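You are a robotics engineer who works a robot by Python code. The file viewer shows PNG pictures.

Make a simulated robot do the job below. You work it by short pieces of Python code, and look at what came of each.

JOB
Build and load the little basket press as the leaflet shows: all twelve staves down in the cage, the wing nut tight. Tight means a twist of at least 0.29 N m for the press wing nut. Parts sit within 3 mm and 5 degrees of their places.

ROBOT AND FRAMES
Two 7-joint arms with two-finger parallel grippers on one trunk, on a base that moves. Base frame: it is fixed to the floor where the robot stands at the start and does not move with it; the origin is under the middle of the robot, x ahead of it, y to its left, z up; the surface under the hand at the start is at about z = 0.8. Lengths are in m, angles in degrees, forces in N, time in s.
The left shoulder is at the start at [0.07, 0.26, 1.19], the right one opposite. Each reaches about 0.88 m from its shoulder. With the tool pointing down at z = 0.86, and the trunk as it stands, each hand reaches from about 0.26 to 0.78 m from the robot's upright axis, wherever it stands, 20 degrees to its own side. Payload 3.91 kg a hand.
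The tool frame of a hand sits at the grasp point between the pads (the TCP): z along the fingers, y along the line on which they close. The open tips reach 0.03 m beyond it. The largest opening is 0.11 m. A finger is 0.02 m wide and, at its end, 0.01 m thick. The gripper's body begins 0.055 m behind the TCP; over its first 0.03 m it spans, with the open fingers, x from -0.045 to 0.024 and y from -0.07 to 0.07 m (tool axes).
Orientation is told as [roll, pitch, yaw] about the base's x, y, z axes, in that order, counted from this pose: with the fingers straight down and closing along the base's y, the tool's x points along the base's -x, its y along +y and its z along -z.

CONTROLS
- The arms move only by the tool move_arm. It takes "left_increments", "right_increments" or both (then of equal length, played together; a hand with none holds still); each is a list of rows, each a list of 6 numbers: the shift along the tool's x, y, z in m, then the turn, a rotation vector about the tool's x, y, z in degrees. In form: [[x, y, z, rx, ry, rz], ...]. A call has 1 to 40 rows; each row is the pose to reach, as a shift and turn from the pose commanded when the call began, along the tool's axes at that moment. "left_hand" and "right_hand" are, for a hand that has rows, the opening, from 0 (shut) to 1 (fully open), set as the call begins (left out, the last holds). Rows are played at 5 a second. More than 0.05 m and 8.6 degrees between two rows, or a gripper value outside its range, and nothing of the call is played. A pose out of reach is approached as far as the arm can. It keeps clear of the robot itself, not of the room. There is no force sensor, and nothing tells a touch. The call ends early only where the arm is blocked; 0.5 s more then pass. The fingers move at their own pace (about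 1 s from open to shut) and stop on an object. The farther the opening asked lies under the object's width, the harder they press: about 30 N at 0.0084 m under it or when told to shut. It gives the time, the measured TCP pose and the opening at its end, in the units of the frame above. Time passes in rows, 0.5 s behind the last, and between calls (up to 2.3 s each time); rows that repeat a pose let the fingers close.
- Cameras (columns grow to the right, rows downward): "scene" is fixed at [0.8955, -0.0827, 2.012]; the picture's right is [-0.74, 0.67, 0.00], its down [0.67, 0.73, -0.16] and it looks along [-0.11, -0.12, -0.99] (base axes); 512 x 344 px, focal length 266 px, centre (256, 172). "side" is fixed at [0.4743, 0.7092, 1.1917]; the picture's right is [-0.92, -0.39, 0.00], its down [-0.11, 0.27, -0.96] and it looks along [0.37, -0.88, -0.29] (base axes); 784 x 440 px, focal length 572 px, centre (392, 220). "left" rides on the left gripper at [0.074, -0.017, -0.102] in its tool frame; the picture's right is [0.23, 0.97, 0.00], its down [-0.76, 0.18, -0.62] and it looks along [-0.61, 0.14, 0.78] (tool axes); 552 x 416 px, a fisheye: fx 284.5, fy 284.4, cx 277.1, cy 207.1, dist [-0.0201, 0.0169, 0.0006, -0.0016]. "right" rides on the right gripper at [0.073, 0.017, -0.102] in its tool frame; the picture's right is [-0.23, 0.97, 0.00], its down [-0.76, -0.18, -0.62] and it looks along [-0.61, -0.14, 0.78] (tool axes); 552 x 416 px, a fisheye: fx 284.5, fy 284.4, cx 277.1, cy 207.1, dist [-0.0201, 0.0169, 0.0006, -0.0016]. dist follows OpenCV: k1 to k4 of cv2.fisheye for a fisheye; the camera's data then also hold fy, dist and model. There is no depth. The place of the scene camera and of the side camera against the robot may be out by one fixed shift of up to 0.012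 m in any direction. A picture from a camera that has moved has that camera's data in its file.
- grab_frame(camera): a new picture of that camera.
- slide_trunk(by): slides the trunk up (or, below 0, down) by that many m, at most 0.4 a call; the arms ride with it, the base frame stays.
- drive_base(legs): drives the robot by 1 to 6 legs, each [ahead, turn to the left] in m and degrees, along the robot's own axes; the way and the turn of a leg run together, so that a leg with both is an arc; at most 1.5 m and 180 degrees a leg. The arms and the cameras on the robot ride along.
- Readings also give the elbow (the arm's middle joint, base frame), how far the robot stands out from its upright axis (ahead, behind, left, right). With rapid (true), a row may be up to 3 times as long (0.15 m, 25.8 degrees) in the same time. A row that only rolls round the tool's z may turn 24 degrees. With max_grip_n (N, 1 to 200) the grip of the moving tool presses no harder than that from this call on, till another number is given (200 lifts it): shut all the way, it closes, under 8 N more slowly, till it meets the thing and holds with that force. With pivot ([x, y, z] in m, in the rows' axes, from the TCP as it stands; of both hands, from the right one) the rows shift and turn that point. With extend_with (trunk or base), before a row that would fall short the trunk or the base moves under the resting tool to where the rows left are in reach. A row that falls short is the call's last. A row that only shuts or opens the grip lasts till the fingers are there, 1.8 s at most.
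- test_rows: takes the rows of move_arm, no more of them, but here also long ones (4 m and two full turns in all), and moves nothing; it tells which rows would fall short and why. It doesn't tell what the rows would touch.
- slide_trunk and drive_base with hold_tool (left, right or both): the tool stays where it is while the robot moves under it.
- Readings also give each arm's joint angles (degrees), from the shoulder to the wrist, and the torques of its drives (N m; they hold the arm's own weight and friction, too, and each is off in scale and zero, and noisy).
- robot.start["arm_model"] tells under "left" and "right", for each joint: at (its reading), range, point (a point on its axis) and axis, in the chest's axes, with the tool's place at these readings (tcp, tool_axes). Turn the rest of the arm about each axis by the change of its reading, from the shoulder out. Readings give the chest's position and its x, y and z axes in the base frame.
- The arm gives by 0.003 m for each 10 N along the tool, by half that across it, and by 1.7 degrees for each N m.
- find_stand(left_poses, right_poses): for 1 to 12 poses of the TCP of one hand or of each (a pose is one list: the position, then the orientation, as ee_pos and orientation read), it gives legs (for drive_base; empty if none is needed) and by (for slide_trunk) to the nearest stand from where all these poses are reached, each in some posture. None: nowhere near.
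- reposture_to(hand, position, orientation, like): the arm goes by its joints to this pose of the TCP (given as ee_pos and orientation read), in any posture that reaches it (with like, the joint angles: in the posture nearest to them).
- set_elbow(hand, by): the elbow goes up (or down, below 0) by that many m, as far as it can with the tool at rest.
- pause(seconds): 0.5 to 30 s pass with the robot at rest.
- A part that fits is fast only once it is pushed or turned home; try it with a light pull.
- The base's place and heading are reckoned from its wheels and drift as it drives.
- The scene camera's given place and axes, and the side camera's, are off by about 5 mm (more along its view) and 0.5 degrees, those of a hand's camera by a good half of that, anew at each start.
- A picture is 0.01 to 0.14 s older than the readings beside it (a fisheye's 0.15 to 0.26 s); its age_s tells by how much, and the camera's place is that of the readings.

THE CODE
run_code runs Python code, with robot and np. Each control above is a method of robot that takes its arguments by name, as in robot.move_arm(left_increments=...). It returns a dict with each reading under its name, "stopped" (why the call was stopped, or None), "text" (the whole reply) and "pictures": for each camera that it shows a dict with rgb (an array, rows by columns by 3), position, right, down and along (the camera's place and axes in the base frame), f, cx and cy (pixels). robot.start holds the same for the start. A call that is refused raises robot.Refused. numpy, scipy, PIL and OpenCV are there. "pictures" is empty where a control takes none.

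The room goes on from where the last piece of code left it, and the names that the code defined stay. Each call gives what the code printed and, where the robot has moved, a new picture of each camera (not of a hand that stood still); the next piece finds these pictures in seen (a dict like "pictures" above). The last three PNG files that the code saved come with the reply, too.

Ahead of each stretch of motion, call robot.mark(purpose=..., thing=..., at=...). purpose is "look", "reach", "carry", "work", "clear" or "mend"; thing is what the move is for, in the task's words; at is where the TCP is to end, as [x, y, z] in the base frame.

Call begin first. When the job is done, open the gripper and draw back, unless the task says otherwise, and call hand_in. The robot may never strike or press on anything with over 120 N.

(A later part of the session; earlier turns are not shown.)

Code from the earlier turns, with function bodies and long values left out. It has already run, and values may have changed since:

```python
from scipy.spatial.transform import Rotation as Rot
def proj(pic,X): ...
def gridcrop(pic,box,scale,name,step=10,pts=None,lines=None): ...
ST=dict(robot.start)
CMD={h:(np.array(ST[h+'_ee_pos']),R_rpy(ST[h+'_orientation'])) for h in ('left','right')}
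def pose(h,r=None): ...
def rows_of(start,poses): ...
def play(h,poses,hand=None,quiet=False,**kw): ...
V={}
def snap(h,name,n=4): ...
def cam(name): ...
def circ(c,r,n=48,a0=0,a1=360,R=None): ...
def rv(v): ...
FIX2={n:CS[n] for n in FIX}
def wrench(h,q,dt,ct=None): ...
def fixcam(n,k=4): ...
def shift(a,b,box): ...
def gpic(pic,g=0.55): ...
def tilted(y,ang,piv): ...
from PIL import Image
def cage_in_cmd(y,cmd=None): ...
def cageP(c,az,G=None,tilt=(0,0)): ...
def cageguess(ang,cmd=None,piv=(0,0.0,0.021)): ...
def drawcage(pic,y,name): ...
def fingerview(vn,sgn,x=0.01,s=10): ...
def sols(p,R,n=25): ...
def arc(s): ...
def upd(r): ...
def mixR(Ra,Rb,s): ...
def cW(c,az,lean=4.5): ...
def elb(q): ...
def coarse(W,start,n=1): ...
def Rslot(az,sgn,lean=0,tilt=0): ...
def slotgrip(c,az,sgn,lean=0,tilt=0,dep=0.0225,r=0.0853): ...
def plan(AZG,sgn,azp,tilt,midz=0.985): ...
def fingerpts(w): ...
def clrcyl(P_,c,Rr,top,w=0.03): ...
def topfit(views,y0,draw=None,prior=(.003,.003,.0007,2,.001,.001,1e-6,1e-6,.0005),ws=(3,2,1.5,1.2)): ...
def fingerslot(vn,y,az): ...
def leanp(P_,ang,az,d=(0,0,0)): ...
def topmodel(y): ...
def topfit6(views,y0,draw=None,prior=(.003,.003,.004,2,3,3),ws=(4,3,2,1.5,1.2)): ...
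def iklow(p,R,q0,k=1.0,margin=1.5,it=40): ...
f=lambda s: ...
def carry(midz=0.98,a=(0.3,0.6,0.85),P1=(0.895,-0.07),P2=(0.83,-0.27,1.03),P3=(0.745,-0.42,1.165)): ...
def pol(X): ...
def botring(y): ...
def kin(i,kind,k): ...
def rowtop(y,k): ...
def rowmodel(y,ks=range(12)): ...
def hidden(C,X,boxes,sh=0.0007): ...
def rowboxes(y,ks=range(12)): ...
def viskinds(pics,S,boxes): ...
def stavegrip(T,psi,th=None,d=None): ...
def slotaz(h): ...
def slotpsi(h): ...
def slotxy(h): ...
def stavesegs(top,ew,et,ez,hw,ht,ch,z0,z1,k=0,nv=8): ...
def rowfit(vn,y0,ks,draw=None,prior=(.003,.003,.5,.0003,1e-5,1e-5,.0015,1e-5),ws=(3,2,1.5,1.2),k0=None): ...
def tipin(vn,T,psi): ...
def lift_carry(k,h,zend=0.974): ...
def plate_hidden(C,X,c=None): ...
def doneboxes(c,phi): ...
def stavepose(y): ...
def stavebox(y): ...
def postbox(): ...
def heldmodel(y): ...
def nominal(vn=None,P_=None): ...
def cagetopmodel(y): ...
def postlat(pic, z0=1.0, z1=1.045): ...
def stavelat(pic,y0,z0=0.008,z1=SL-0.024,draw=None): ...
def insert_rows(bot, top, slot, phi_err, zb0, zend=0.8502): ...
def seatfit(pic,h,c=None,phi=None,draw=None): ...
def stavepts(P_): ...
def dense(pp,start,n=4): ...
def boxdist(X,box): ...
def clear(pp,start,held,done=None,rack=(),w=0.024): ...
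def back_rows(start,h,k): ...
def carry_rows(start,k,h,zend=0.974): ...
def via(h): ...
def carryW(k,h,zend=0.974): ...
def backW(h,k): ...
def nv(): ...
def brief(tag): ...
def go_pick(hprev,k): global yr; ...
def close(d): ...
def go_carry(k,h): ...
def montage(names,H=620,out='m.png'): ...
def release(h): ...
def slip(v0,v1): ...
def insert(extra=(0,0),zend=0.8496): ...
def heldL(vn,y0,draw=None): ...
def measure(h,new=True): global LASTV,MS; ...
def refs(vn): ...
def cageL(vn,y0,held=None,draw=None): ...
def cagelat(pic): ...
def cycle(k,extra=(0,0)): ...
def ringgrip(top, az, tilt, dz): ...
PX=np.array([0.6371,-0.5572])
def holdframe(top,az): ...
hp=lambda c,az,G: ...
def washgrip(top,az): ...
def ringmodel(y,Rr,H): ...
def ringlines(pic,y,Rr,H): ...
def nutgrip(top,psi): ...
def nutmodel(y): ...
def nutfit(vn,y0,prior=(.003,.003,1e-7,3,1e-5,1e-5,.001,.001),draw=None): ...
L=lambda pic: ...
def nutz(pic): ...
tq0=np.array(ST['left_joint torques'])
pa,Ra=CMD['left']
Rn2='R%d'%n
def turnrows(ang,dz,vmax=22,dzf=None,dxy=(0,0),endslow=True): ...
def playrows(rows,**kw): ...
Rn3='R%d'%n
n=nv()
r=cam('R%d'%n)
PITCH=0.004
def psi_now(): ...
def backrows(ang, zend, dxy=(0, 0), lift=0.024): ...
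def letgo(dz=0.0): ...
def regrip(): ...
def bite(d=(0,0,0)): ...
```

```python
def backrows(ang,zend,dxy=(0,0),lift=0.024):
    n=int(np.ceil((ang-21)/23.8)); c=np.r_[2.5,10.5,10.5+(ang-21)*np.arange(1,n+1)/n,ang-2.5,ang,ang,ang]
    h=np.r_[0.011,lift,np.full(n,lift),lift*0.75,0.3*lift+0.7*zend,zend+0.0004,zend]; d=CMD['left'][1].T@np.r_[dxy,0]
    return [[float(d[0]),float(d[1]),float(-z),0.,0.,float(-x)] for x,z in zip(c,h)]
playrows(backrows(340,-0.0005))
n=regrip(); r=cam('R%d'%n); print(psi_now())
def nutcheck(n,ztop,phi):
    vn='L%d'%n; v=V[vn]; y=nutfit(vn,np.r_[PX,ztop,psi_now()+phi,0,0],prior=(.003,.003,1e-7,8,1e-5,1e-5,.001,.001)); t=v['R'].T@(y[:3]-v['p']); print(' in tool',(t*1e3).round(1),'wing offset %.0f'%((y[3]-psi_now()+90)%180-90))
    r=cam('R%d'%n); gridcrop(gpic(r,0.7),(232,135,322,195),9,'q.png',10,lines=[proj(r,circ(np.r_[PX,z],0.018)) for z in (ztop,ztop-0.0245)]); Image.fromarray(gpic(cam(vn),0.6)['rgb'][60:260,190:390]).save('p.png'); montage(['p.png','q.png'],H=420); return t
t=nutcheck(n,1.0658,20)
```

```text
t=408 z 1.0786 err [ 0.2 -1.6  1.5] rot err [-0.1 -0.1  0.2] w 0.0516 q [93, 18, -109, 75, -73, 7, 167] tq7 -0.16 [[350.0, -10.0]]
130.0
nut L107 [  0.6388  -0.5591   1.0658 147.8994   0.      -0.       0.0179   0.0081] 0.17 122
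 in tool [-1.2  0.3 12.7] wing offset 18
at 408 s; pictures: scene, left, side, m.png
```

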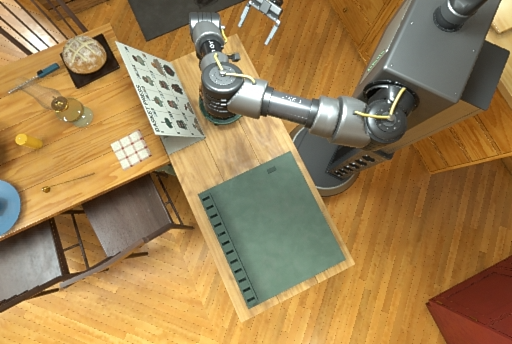

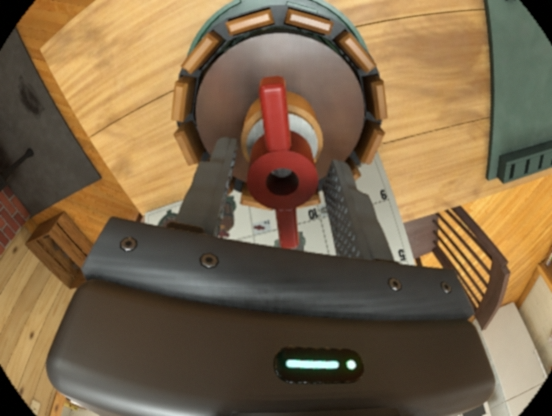

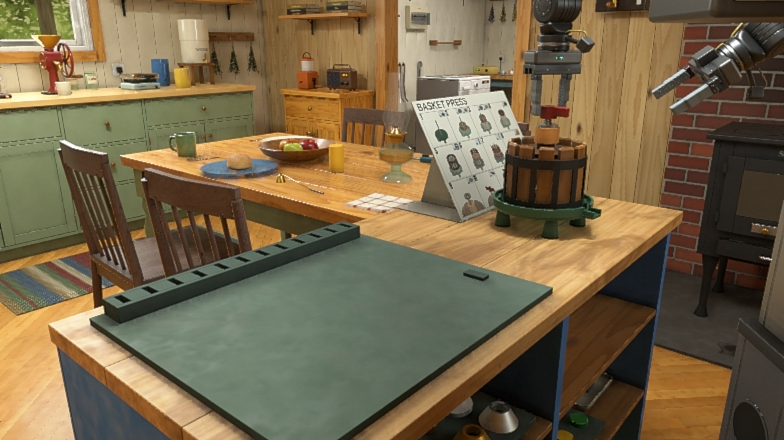

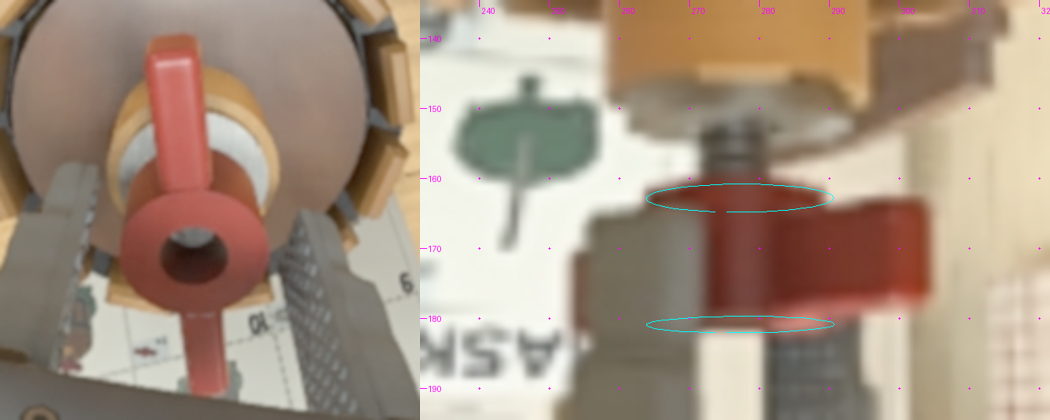

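```python
bite((0,0,-0.0003)); playrows(turnrows(345,PITCH*345/360,23,endslow=False)); letgo(); playrows(backrows(345,0))
n=regrip(); t=nutcheck(n,1.0658-0.00383,33)
```

```text
bite t=409 err [ 0.3 -1.9  1.6] w 0.0337 q [93, 18, -109, 74, -73, 7, 167] 
t=413 z 1.0728 err [ 0.3 -1.1 -0.2] rot err [0.1 0.  0. ] w 0.033 q [103, 13, -134, 80, -52, 19, -166] tq7 -0.18 [[10.0, -350.0]]
t=419 z 1.0747 err [ 0.  -1.4  1.7] rot err [-0.2 -0.1  0.2] w 0.0522 q [93, 18, -110, 75, -72, 7, 168] tq7 -0.14 [[350.0, -10.0]]
nut L108 [  0.6383  -0.5587   1.062  165.7311  -0.      -0.       0.0178   0.008 ] 0.16 120
 in tool [-0.8  0.4 12.9] wing offset 36
at 419 s; pictures: scene, side, m.png
```

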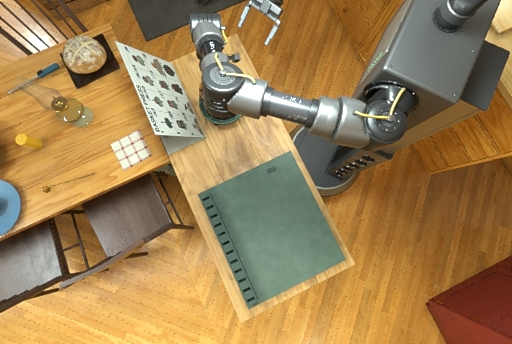

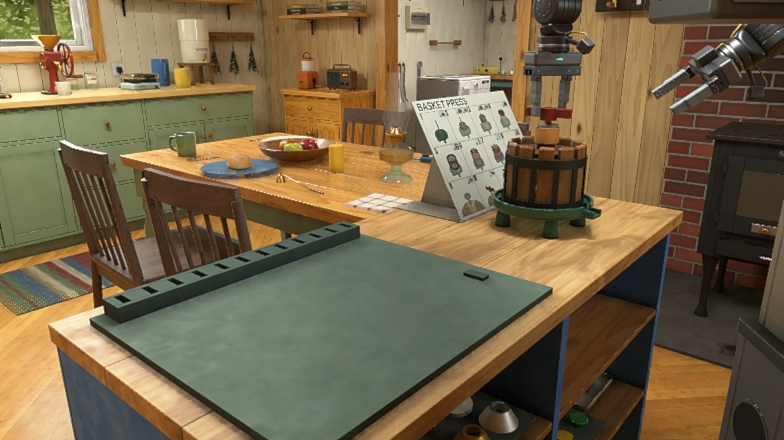

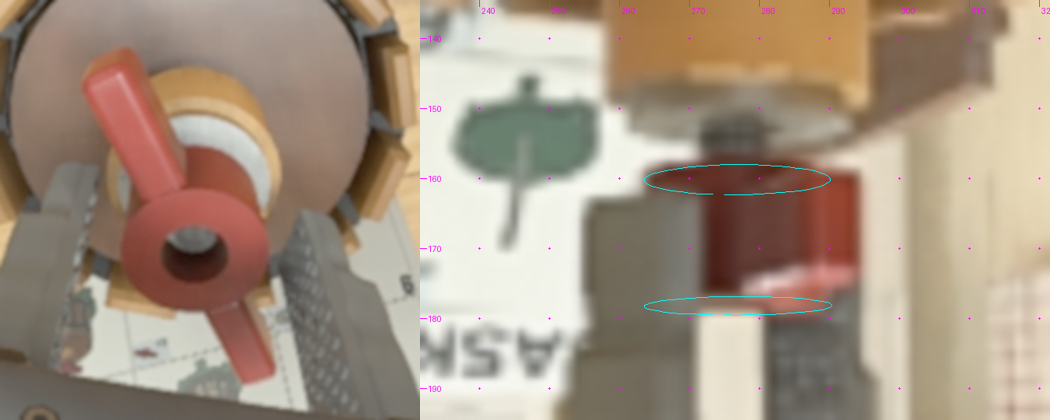

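```python
pa,Ra=CMD['left']; play('left',[(pa,Ra)],hand=0.0,max_grip_n=200,quiet=True); brief('bite'); assert 0.031<ST['left_width']<0.040
playrows(turnrows(345,PITCH*345/360,23,endslow=False)); letgo(); playrows(backrows(240,0))
n=regrip(); t=nutcheck(n,1.0618-0.00383,-24); print(psi_now())
```

```text
bite t=420 err [-0.3 -1.9  1.5] w 0.0351 q [93, 18, -110, 75, -72, 7, 168] 
t=424 z 1.0709 err [-0.2 -0.8  1.8] rot err [ 0.  -0.2  0.2] w 0.0351 q [103, 13, -135, 80, -50, 19, -165] tq7 -0.19 [[10.0, -350.0]]
t=428 z 1.0695 err [-0.3 -1.9  0.4] rot err [ 0.   0.  -0.2] w 0.0522 q [93, 18, -112, 75, -70, 8, 64] tq7 -0.19 [[250.0, -110.0]]
nut L109 [ 0.6367 -0.5596  1.058   2.3474  0.     -0.      0.0175  0.0081] 0.18 116
 in tool [-0.8  1.  11.5] wing offset -23
24.999999999999996
at 428 s; pictures: scene, left, side, m.png
```

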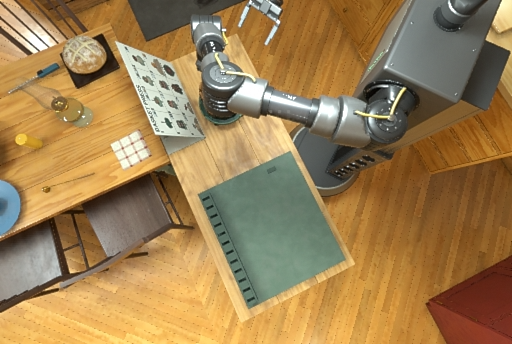

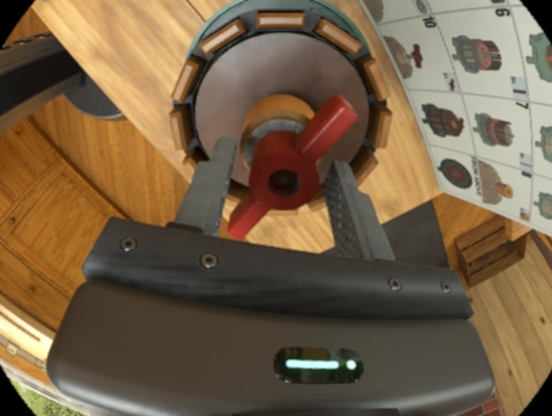

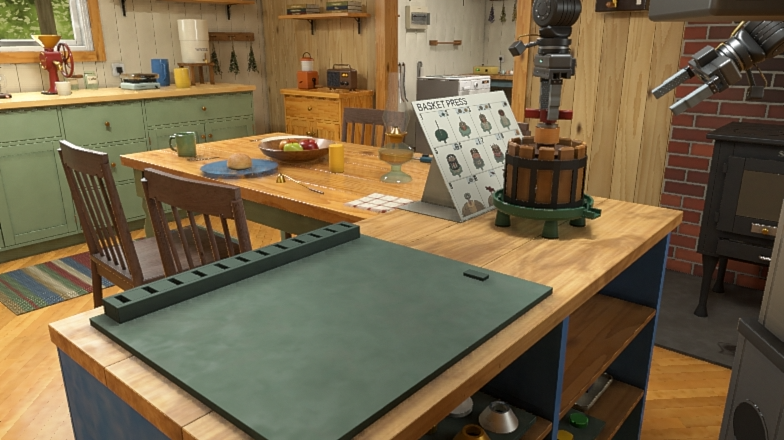

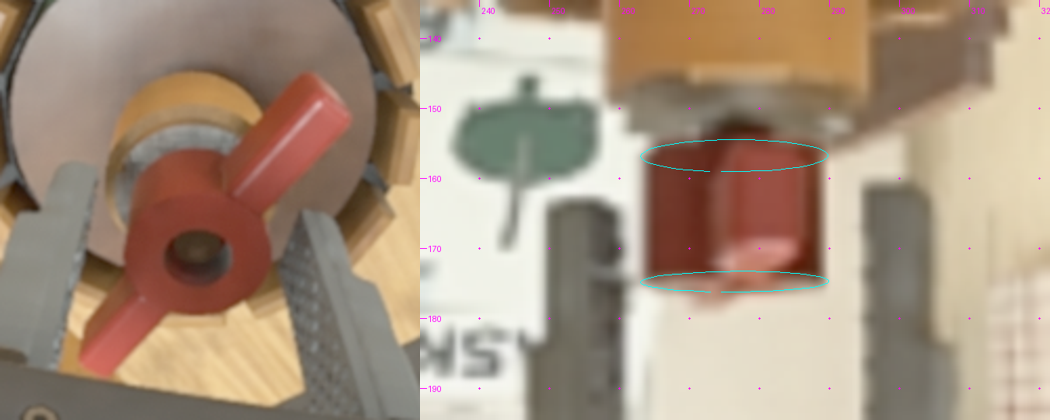

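```python
pa,Ra=CMD['left']; play('left',[(pa+0.0005*Ra[:,1],Ra)],hand=0.0,max_grip_n=200,quiet=True); brief('bite'); assert 0.031<ST['left_width']<0.040
playrows(turnrows(240,PITCH*240/360,23,endslow=False)); letgo(); playrows(backrows(343,0.0005))
n=regrip(); t=nutcheck(n,1.058-0.00267,-6); print(psi_now())
fixcam('side'); r=cam('R%d'%n); gridcrop(gpic(r,0.6),(255,135,300,180),16,'q.png',5); gridcrop(gpic(FIX2['side'],0.7),(530,104,566,136),22,'r.png',5,lines=[proj(FIX2['side'],circ(np.r_[PX,z],0.018)) for z in (1.0553,1.0308)]); montage(['q.png','r.png'],H=600,out='a.png')
```

```text
bite t=429 err [-0.2  0.3  0.9] w 0.0334 q [93, 18, -112, 75, -70, 8, 64] 
t=432 z 1.0668 err [-1.6 -0.9  0.3] rot err [0.  0.  0.1] w 0.0328 q [103, 12, -136, 80, -49, 20, -165] tq7 -0.15 [[10.0, -350.0]]
t=437 z 1.0678 err [-0.7 -1.2  0.8] rot err [-0.2 -0.   0. ] w 0.0519 q [91, 18, -108, 73, -73, 6, 164] tq7 -0.17 [[350.0, -10.0]]
nut L110 [  0.6362  -0.5579   1.0553 123.2225  -0.      -0.       0.0178   0.008 ] 0.2 122
 in tool [ 0.5 -0.5 12. ] wing offset -5
128.00000000000006
at 437 s; pictures: scene, left, side, m.png, a.png
```

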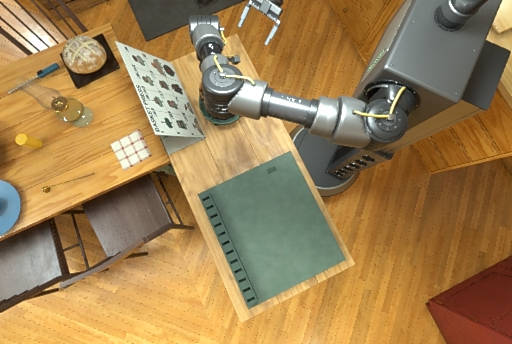

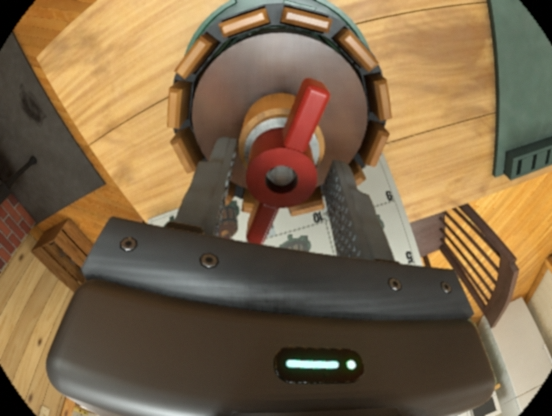

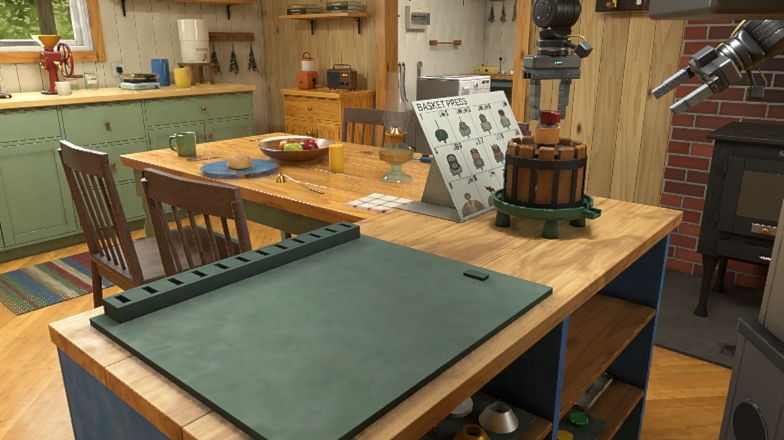

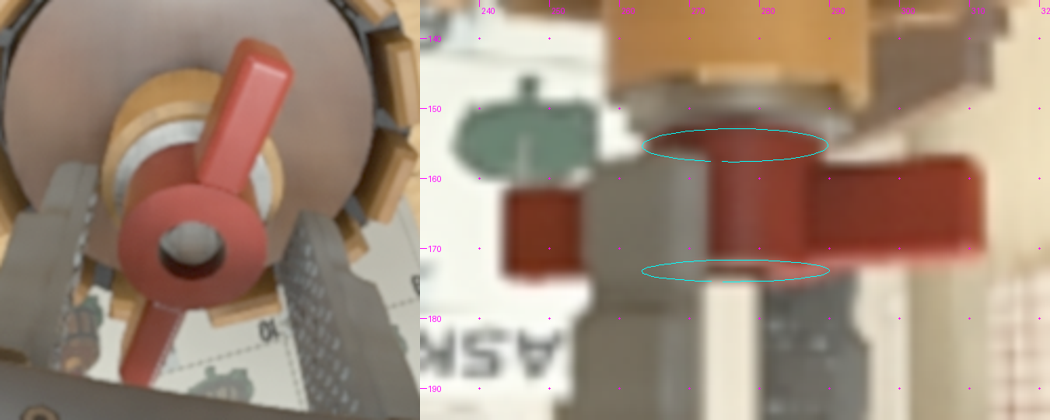

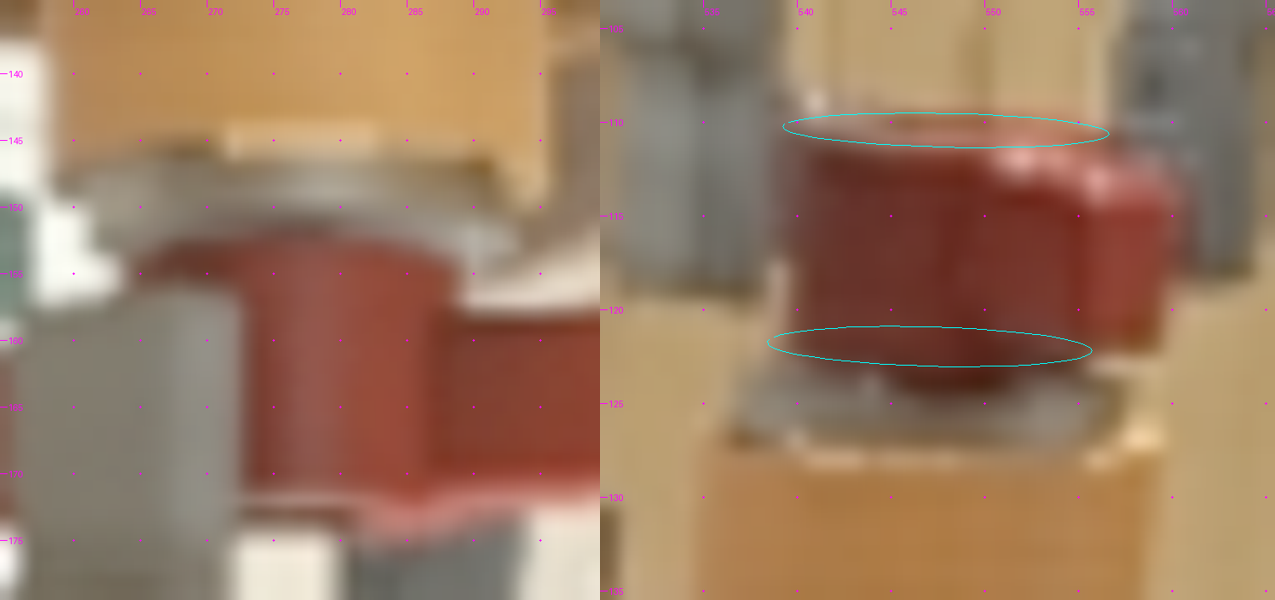

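```python
robot.mark(purpose='work',thing='wing nut',at=[0.6371,-0.5572,1.065])
pa,Ra=CMD['left']
d=Ra@np.array([0.0008,-0.0005,0])
play('left',[(pa+d,Ra)],hand=0.0,max_grip_n=200,quiet=True); brief('bite'); print(ST['left_width'],ST['left_joint torques'])
assert 0.032<ST['left_width']<0.038
r=playrows(turnrows(120,PITCH*120/360,20,endslow=False))
n=nv(); snap('left','L%d'%n); snap('right','R%d'%n); print(n)
nutcheck(n,1.0537,-5)
```

```text
bite t=438 err [ 0.8 -1.4  1.2] w 0.0352 q [91, 18, -108, 73, -73, 6, 164] 
0.0352 [22.54, 0.27, 5.63, 0.14, -0.19, 0.21, -0.29]
t=440 z 1.0655 err [ 0.1 -0.7 -0.1] rot err [0.  0.  0.3] w 0.0355 q [100, 15, -128, 78, -57, 16, 53] tq7 -0.18 [[230.0, -130.0]]
111
nut L111 [ 0.6372 -0.5573  1.0537  0.7876 -0.     -0.      0.0198  0.0064] 0.32 92
 in tool [ 0.7 -0.9 12.3] wing offset -7
at 440 s; pictures: scene, left, side, m.png
```

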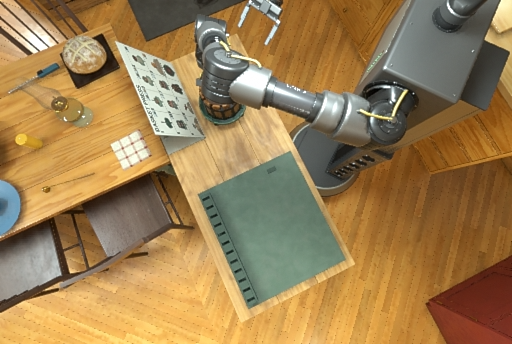

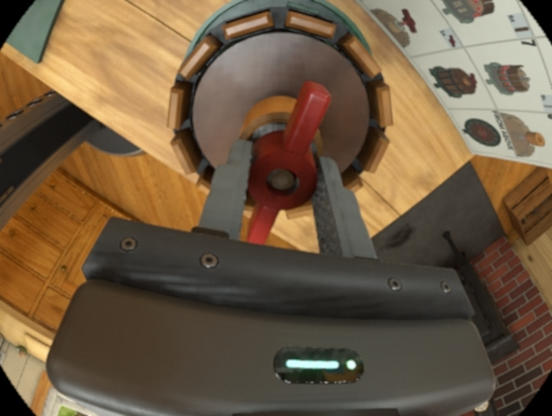

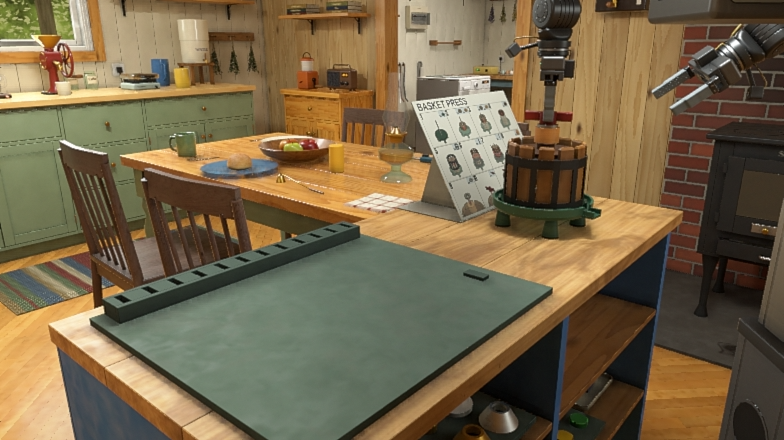

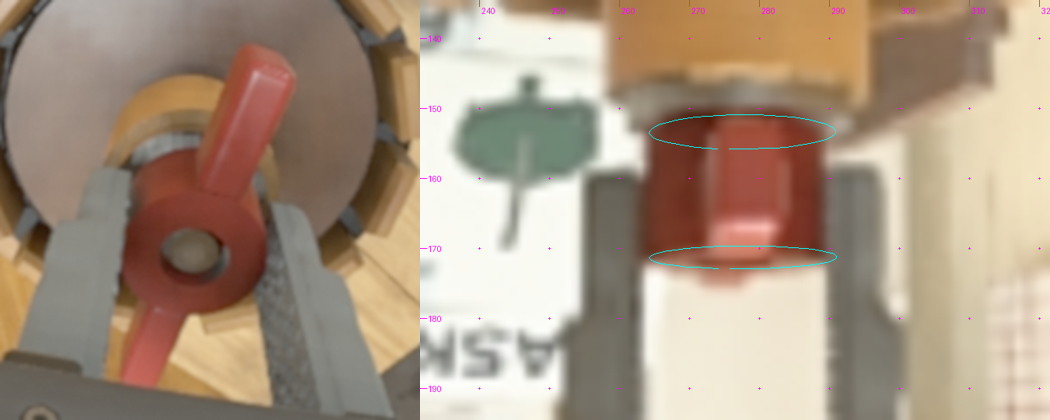

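```python
log=[]
def stepturn(a,nrows=3):
    rows=[[0.,0.,PITCH*a/360*(i+1)/nrows,0.,0.,a*(i+1)/nrows] for i in range(nrows)]
    r=playrows(rows)
    p,R=pose('left'); er=Rot.from_matrix(CMD['left'][1].T@R).as_rotvec(degrees=True)
    log.append((psi_now(),p[2],er[2],ST['left_joint torques'][6])); return er[2],ST['left_joint torques'][6]
for i in range(4):
    e,t=stepturn(30,3)
    print('   ',ST['left_joint torques'])
    if abs(t+0.18)>0.13 or abs(e)>0.45: break
n=nv(); snap('left','L%d'%n); snap('right','R%d'%n); print(n)
nutcheck(n,pose('left')[0][2]-0.012,-5)
```

```text
t=441 z 1.0652 err [-0.1 -1.  -0.1] rot err [-0.   0.2  0.3] w 0.0355 q [99, 15, -127, 78, -57, 16, 23] tq7 -0.13 [[200.0, -160.0]]
    [22.46, -1.9, 4.36, 0.38, -0.02, 0.34, -0.13]
t=442 z 1.0650 err [ 0.7 -1.9  0. ] rot err [ 0.2  0.2 -0.1] w 0.0355 q [98, 15, -125, 78, -59, 14, -8] tq7 -0.16 [[170.0, -190.0]]
    [22.66, -0.59, 4.6, 0.41, -0.67, 0.57, -0.16]
t=443 z 1.0647 err [ 0.4 -2.   0.1] rot err [-0.1  0.2  0. ] w 0.0355 q [99, 15, -127, 78, -57, 15, -37] tq7 -0.37 [[140.0, -220.0]]
    [23.84, -0.18, 4.64, 0.37, -0.34, 0.11, -0.37]
112
nut L112 [  0.6368  -0.5577   1.0527 -87.1869  -0.      -0.       0.0182   0.0082] 0.21 102
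 in tool [-1.   0.2 12.4] wing offset -5
at 443 s; pictures: scene, left, side, m.png
```

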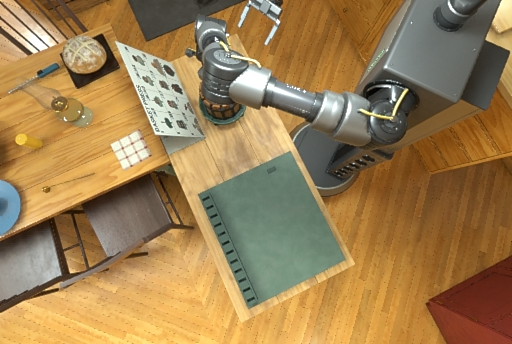

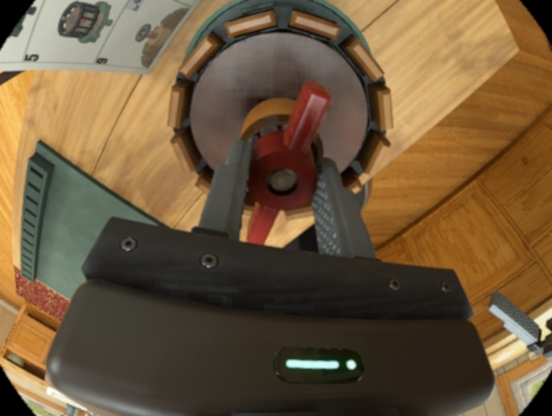

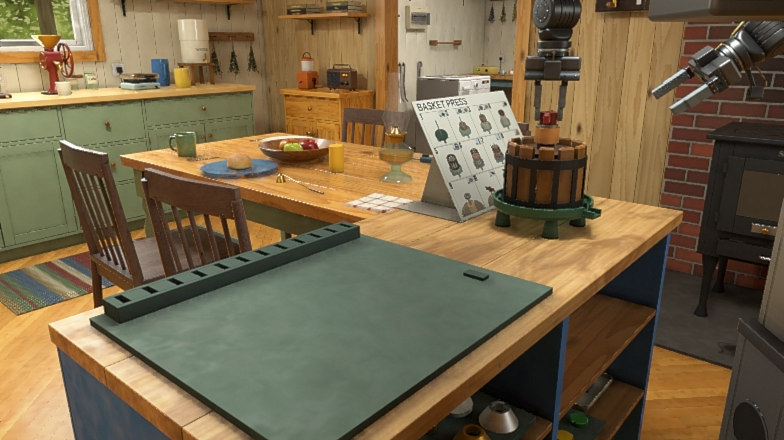

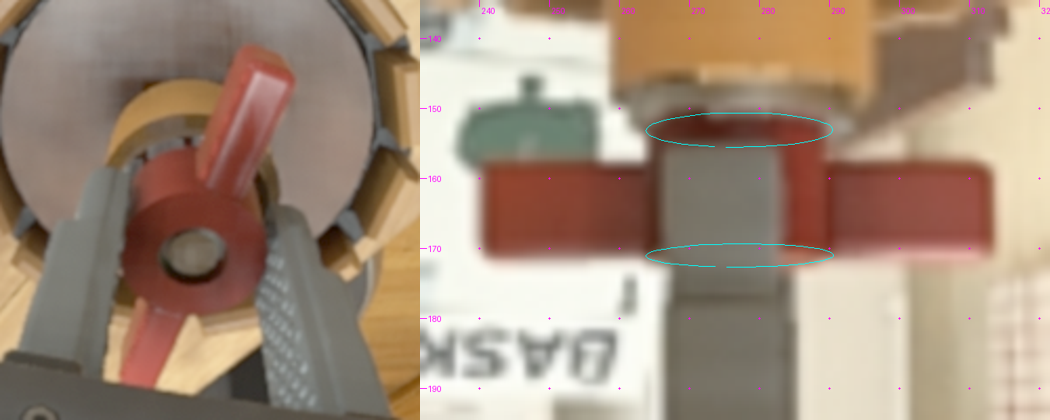

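```python
e,t=stepturn(15,2); print('   ',ST['left_joint torques'])
n=nv(); snap('left','L%d'%n); snap('right','R%d'%n); print(n)
nutcheck(n,pose('left')[0][2]-0.012,-5)
```

```text
t=444 z 1.0645 err [ 0.4 -0.2  0. ] rot err [ 0.   0.2 -0.6] w 0.0356 q [99, 15, -126, 78, -58, 15, -52] tq7 -0.59 [[130.0, -230.0]]
    [23.95, -2.57, 6.55, -1.08, 0.72, 0.02, -0.59]
113
nut L113 [  0.6365  -0.557    1.0525 -99.5846   0.      -0.       0.0181   0.0081] 0.15 99
 in tool [ 0.3  0.1 12.2] wing offset -3
at 444 s; pictures: scene, left, side, m.png
```

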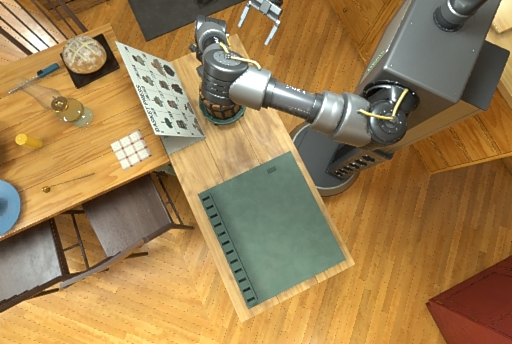

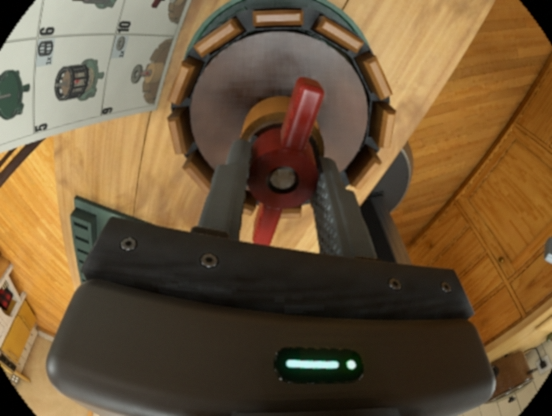

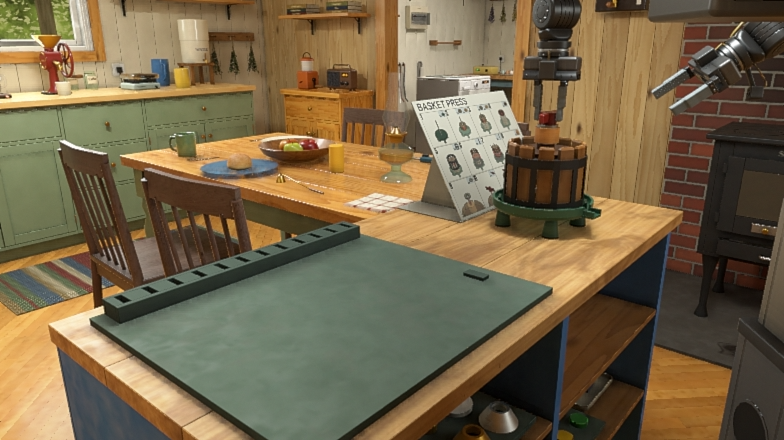

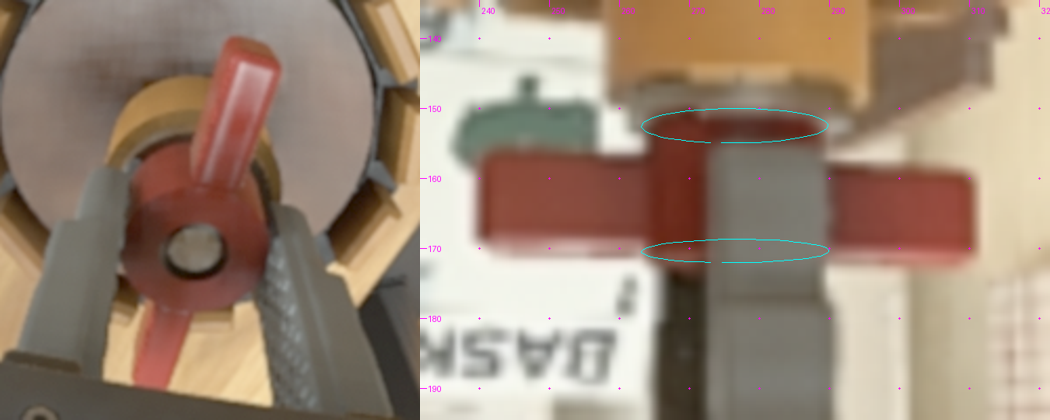

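```python
e,t=stepturn(6,2); print('   ',ST['left_joint torques'])
tq=[]
for i in range(4):
    r=robot.grab_frame(camera='left'); tq.append(r.get('left_joint torques',[None]*7)[6])
print(tq)
n=nv(); snap('left','L%d'%n); snap('right','R%d'%n); print(n)
nutcheck(n,pose('left')[0][2]-0.012,-2)
ims=[]
for k in (112,113,114):
    a=gpic(cam('L%d'%k),0.6)['rgb'][60:260,200:370]; ims.append(a)
Image.fromarray(np.hstack(ims)).resize((170*3*3,600),Image.LANCZOS).save('cmp.png')
```

```text
t=445 z 1.0646 err [ 0.5 -0.1  0.2] rot err [ 0.   0.  -0.7] w 0.0359 q [99, 15, -127, 78, -57, 16, -57] tq7 -0.56 [[120.0, -240.0]]
    [25.12, -3.31, 5.97, -0.49, 0.74, 0.05, -0.56]
[None, None, None, None]
114
nut L114 [   0.6367   -0.557     1.0526 -104.6828    0.       -0.        0.0183    0.0081] 0.13 94
 in tool [ 0.2  0.1 12.6] wing offset -2
at 445 s; pictures: scene, left, side, m.png, cmp.png
```

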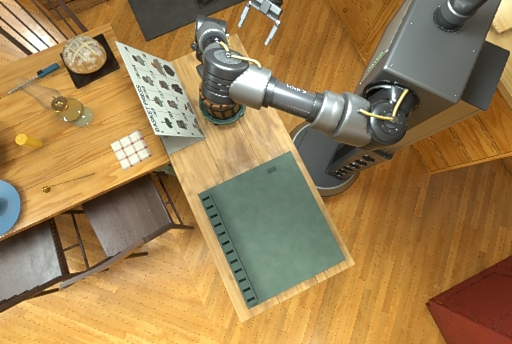

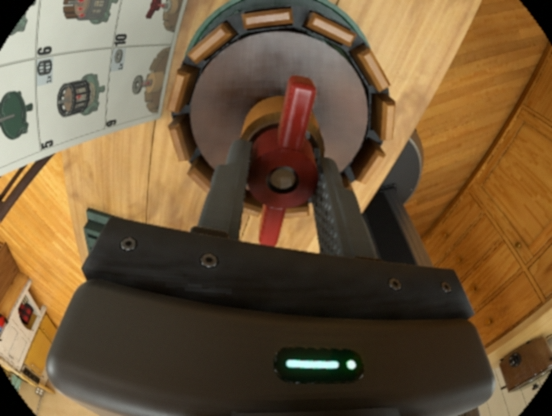

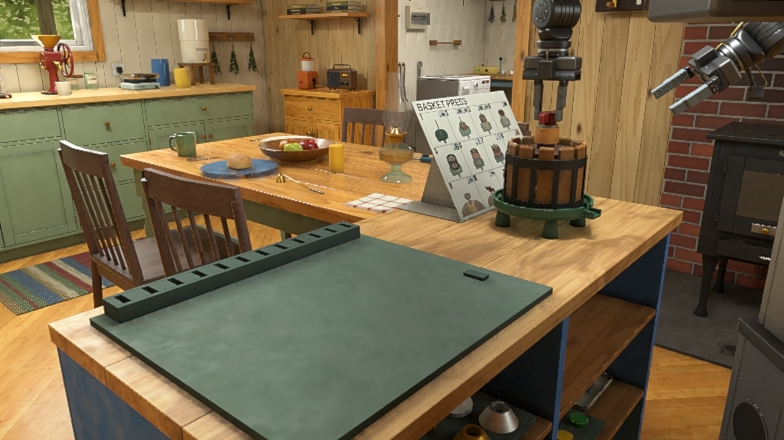

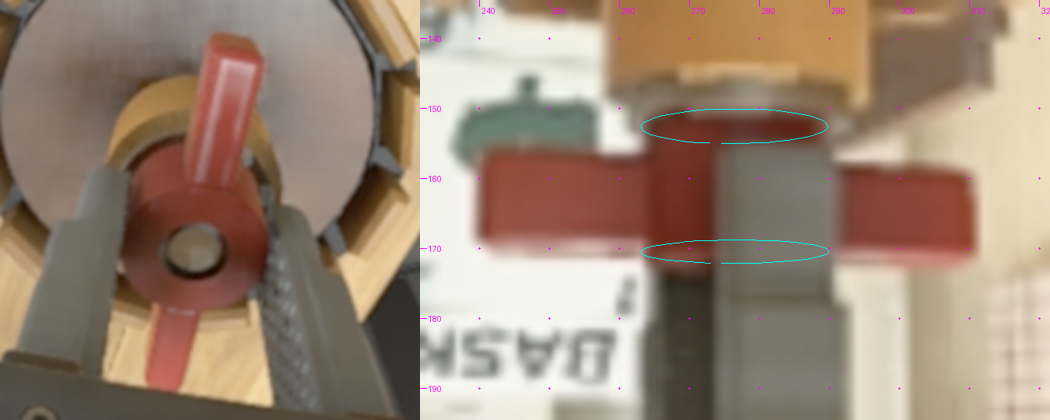

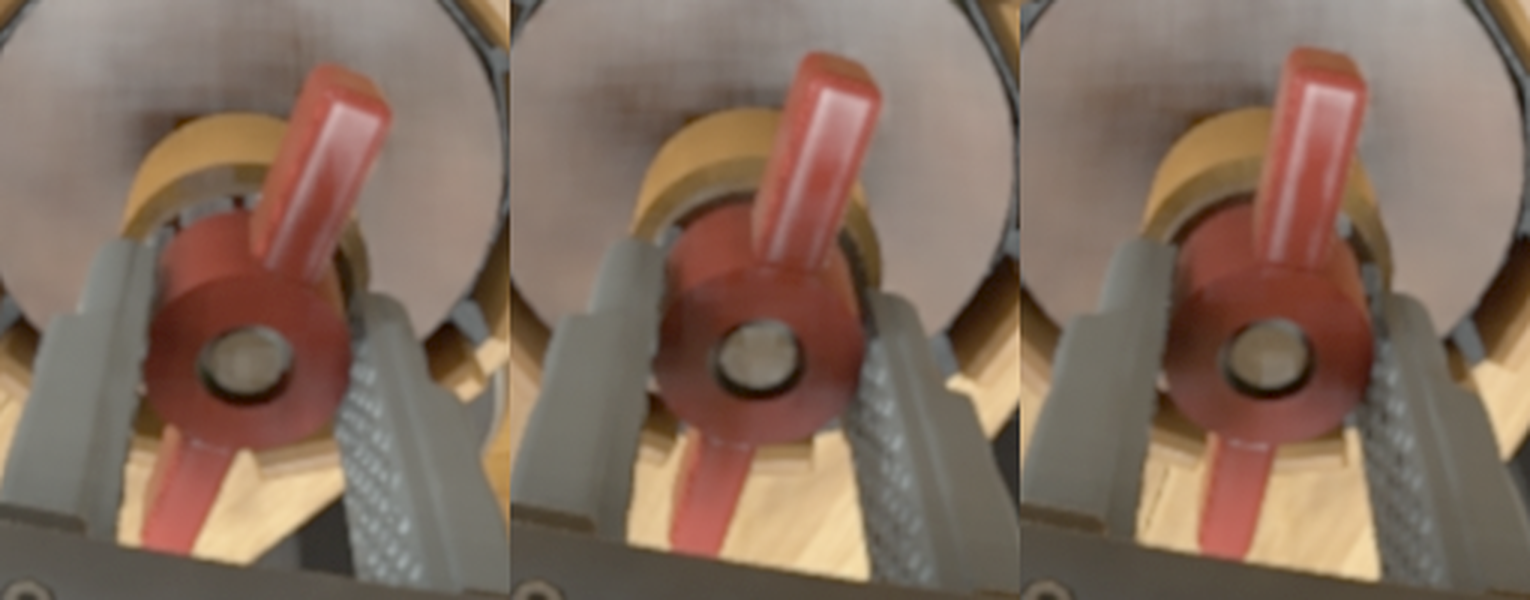

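```python
r=robot.grab_frame(camera='right'); print([k for k in r.keys()]); print(r['text'][:400])
r=robot.test_rows(left_increments=[[0,0,0,0,0,1.]]); print([k for k in r.keys()]); print(r['text'][:400])
ims=[gpic(cam('R%d'%k),0.7)['rgb'][135:195,232:322] for k in (111,112,113,114)]
Image.fromarray(np.vstack([np.hstack(ims[:2]),np.hstack(ims[2:])])).resize((90*2*8,60*2*8),Image.BICUBIC).save('cmp.png')
print(log)
for a,b in (('R112','R113'),('R113','R114')):
    for nm,box in (('wingL',(236,153,256,175)),('wingR',(298,153,318,176)),('spacer',(252,120,300,146))):
        try: print(a,b,nm,shift(cam(a),cam(b),box))
        except Exception as e:
            try: print(a,b,nm,shift(a,b,box))
            except Exception as e2: print(e,e2)
```

```text
['stopped', 'text', 'taken', 'pictures']
taken
['stopped', 'text', 'every row is in reach', 'pictures']
every row is in reach
[(np.float64(-21.99999999999996), np.float64(1.0652), np.float64(0.29999969538229926), -0.13), (np.float64(-51.999999999999964), np.float64(1.065), np.float64(-0.1003488627723735), -0.16), (np.float64(-81.99999999999996), np.float64(1.0647), np.float64(0.00017453292524483488), -0.37), (np.float64(-96.99999999999996), np.float64(1.0645), np.float64(-0.5999993907627426), -0.59), (np.float64(-102.99999999999997), np.float64(1.0646), np.float64(-0.6999999999999581), -0.56)]
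R112 R113 wingL (array([-0.52, -1.48]), 0.986)
R112 R113 wingR (array([-2.42,  1.12]), 0.978)
R112 R113 spacer (array([-0.56, -0.12]), 0.992)
R113 R114 wingL (array([ 0.12, -0.05]), 0.998)
R113 R114 wingR (array([-0.09, -0.05]), 0.998)
R113 R114 spacer (array([-0.08, -0.03]), 0.996)
at 445 s; pictures: scene, side, cmp.png
```

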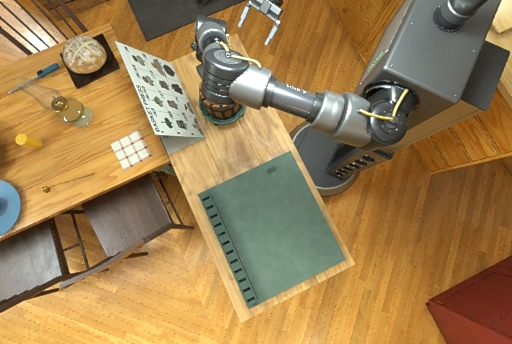

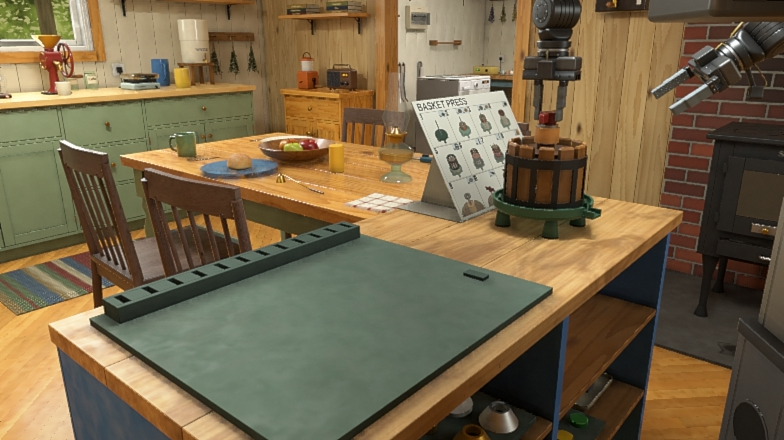

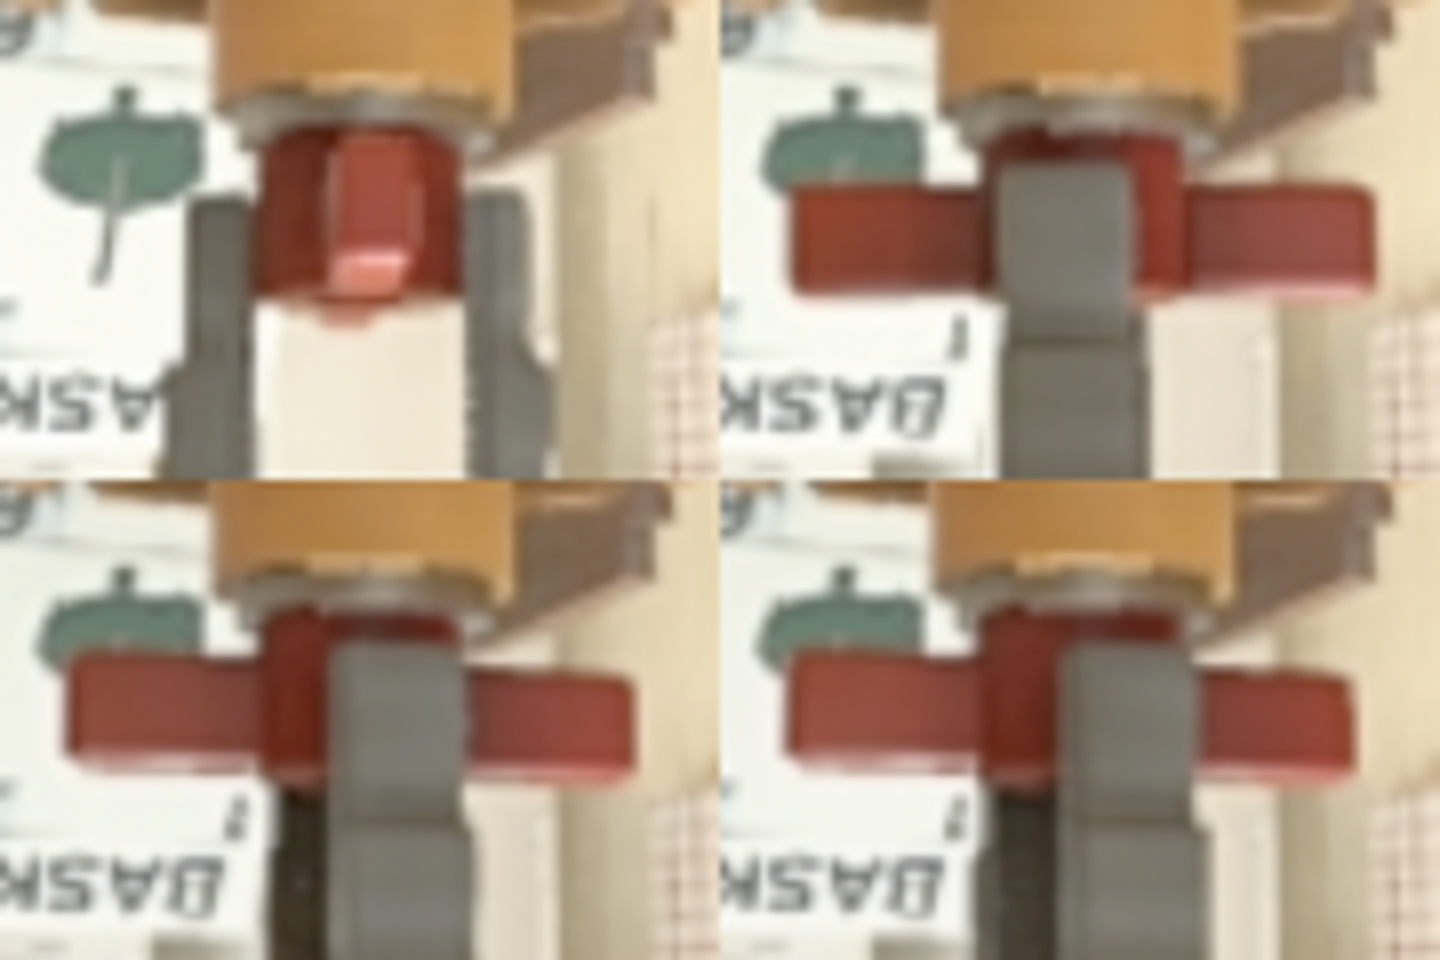

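```python
for i in range(3):
    upd(robot.pause(seconds=0.5)); p,R=pose('left'); er=Rot.from_matrix(CMD['left'][1].T@R).as_rotvec(degrees=True)
    print(ST['time_s'],ST['left_joint torques'],er.round(2),ST['left_width'],ST['left_joint angles'][6])
for a,b in (('R110','R111'),('R111','R112'),('R112','R113'),('R113','R114'),('R110','R114')):
    out=[]
    for nm,box in (('spacer',(252,120,300,146)),('cage',(215,60,335,110)),('tray',(190,10,360,50)),('bg',(330,160,400,220))):
        try: s=shift(cam(a),cam(b),box)
        except Exception: s=shift(a,b,box)
        out.append((nm,s[0].round(2).tolist(),s[1]))
    print(a,b,out)
Image.fromarray(cam('R114')['rgb']).save('r.png')
```

```text
445.4 [24.91, -2.13, 6.11, -1.55, 0.82, 0.18, -0.45] [ 0.1 -0.  -0.3] 0.0354 -57.1
445.9 [25.0, -2.62, 6.39, -0.88, 0.72, -0.19, -0.3] [ 0.1 -0.  -0.3] 0.0354 -57.2
446.4 [24.88, -1.6, 6.57, -1.1, 0.77, 0.18, -0.36] [ 0.   0.1 -0.3] 0.0354 -57.3
R110 R111 [('spacer', [0.16, -0.14], 0.992), ('cage', [0.19, -0.19], 0.993), ('tray', [0.2, -0.09], 0.998), ('bg', [0.06, 0.04], 0.998)]
R111 R112 [('spacer', [0.51, 0.21], 0.993), ('cage', [0.59, -0.01], 0.992), ('tray', [0.37, 0.12], 0.998), ('bg', [-0.02, -0.03], 0.998)]
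R112 R113 [('spacer', [-0.56, -0.12], 0.992), ('cage', [-0.38, -0.09], 0.991), ('tray', [-0.5, 0.13], 0.998), ('bg', [-0.08, 0.02], 0.998)]
R113 R114 [('spacer', [-0.08, -0.03], 0.996), ('cage', [0.08, -0.05], 0.993), ('tray', [-0.01, -0.03], 0.999), ('bg', [0.04, 0.04], 0.998)]
R110 R114 [('spacer', [-0.0, -0.18], 0.988), ('cage', [0.11, -0.25], 0.993), ('tray', [0.0, -0.18], 0.998), ('bg', [-0.02, 0.07], 0.998)]
at 446 s; pictures: scene, side, r.png
```

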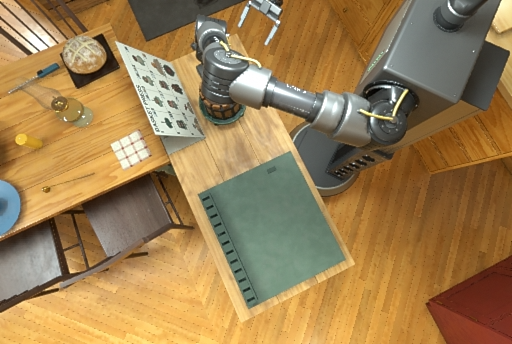

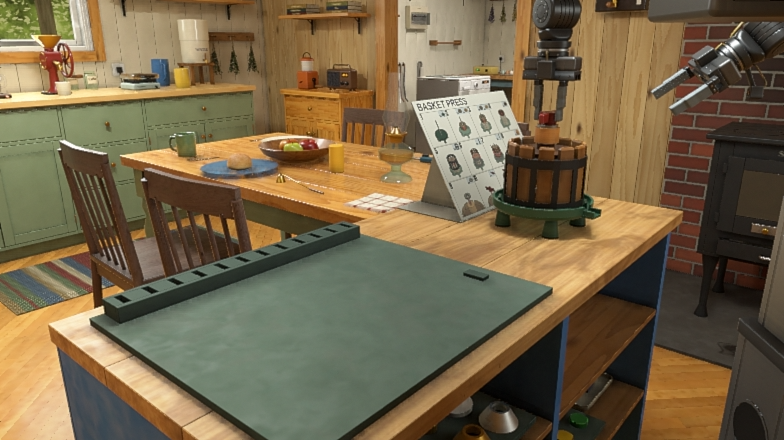

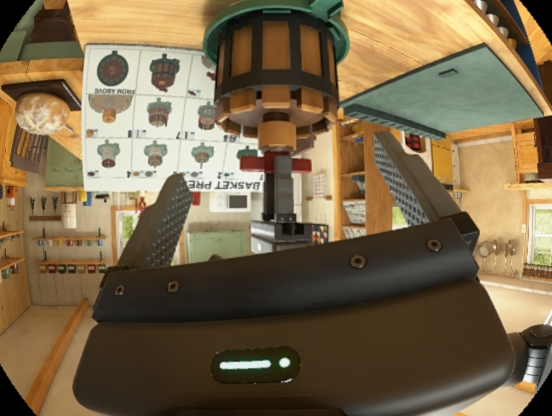

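```python
goal=np.array([0.66,-0.35,1.15])
robot.mark(purpose='clear',thing='wing nut',at=goal.tolist())
p0,R0=CMD['left']
pts=[p0+[0,0,0.008],p0+[0,0,0.026],p0+[0,0.002,0.048],p0+[0.002,0.016,0.068],p0+[0.005,0.045,0.080]]
a=pts[-1]
for s in (0.26,0.52,0.76,0.93,1.0): pts.append(a+(goal-a)*s)
poses=[(np.array(q),R0) for q in pts]
t=robot.test_rows(left_increments=rows_of(CMD['left'],poses))['text']; print(t)
assert t.startswith('every')
letgo(); print('open',ST['left_width'],ST['left_joint torques'][6])
assert ST['left_width']>0.048
play('left',poses,hand=1.0)
print(ST['left_joint torques'][6])
n=nv(); snap('left','L%d'%n); snap('right','R%d'%n); print(n)
for nm,box in (('wingL',(236,153,256,175)),('wingR',(298,153,318,176)),('spacer',(252,120,300,146)),('cage',(215,60,335,110)),('tray',(190,10,360,50))):
    try: s=shift(cam('R114'),cam('R%d'%n),box)
    except Exception: s=shift('R114','R%d'%n,box)
    print(nm,s)
Image.fromarray(np.ascontiguousarray(gpic(cam('R%d'%n),0.7)['rgb'][0:200,170:380][::-1,::-1])).resize((210*5,200*5),Image.BICUBIC).save('r.png')
s=robot.grab_frame(camera='side')['pictures']['side']['rgb']; Image.fromarray(s[95:250,470:630]).resize((160*6,155*6),Image.BICUBIC).save('s.png')
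s=robot.grab_frame(camera='scene')['pictures']['scene']['rgb']; Image.fromarray(s[55:140,175:265]).resize((90*10,85*10),Image.BICUBIC).save('t.png')
```

```text
every row is in reach
open 0.0524 -0.27
t=450.1 stopped=None
 left p=[ 0.6592 -0.3507  1.1504] rpy=[0.1, 0.0, 77.0] w=0.1098 err mm=[-0.8 -0.7  0.4] deg=[ 0.1  0.1 77. ]
   q=[115.8, 40.8, -125.0, 130.8, -64.5, 3.6, -37.5] tq=[16.2, -4.05, 5.25, -0.04, -0.13, -0.14, -0.21]
-0.21
115
wingL (array([-0.36, -0.77]), 0.992)
wingR (array([-0.34, -0.42]), 0.992)
spacer (array([-0.38,  0.07]), 0.935)
cage (array([-0.33, -0.04]), 0.974)
tray (array([-0.38,  0.15]), 0.997)
at 450 s; pictures: scene, left, side, r.png, s.png, t.png
```

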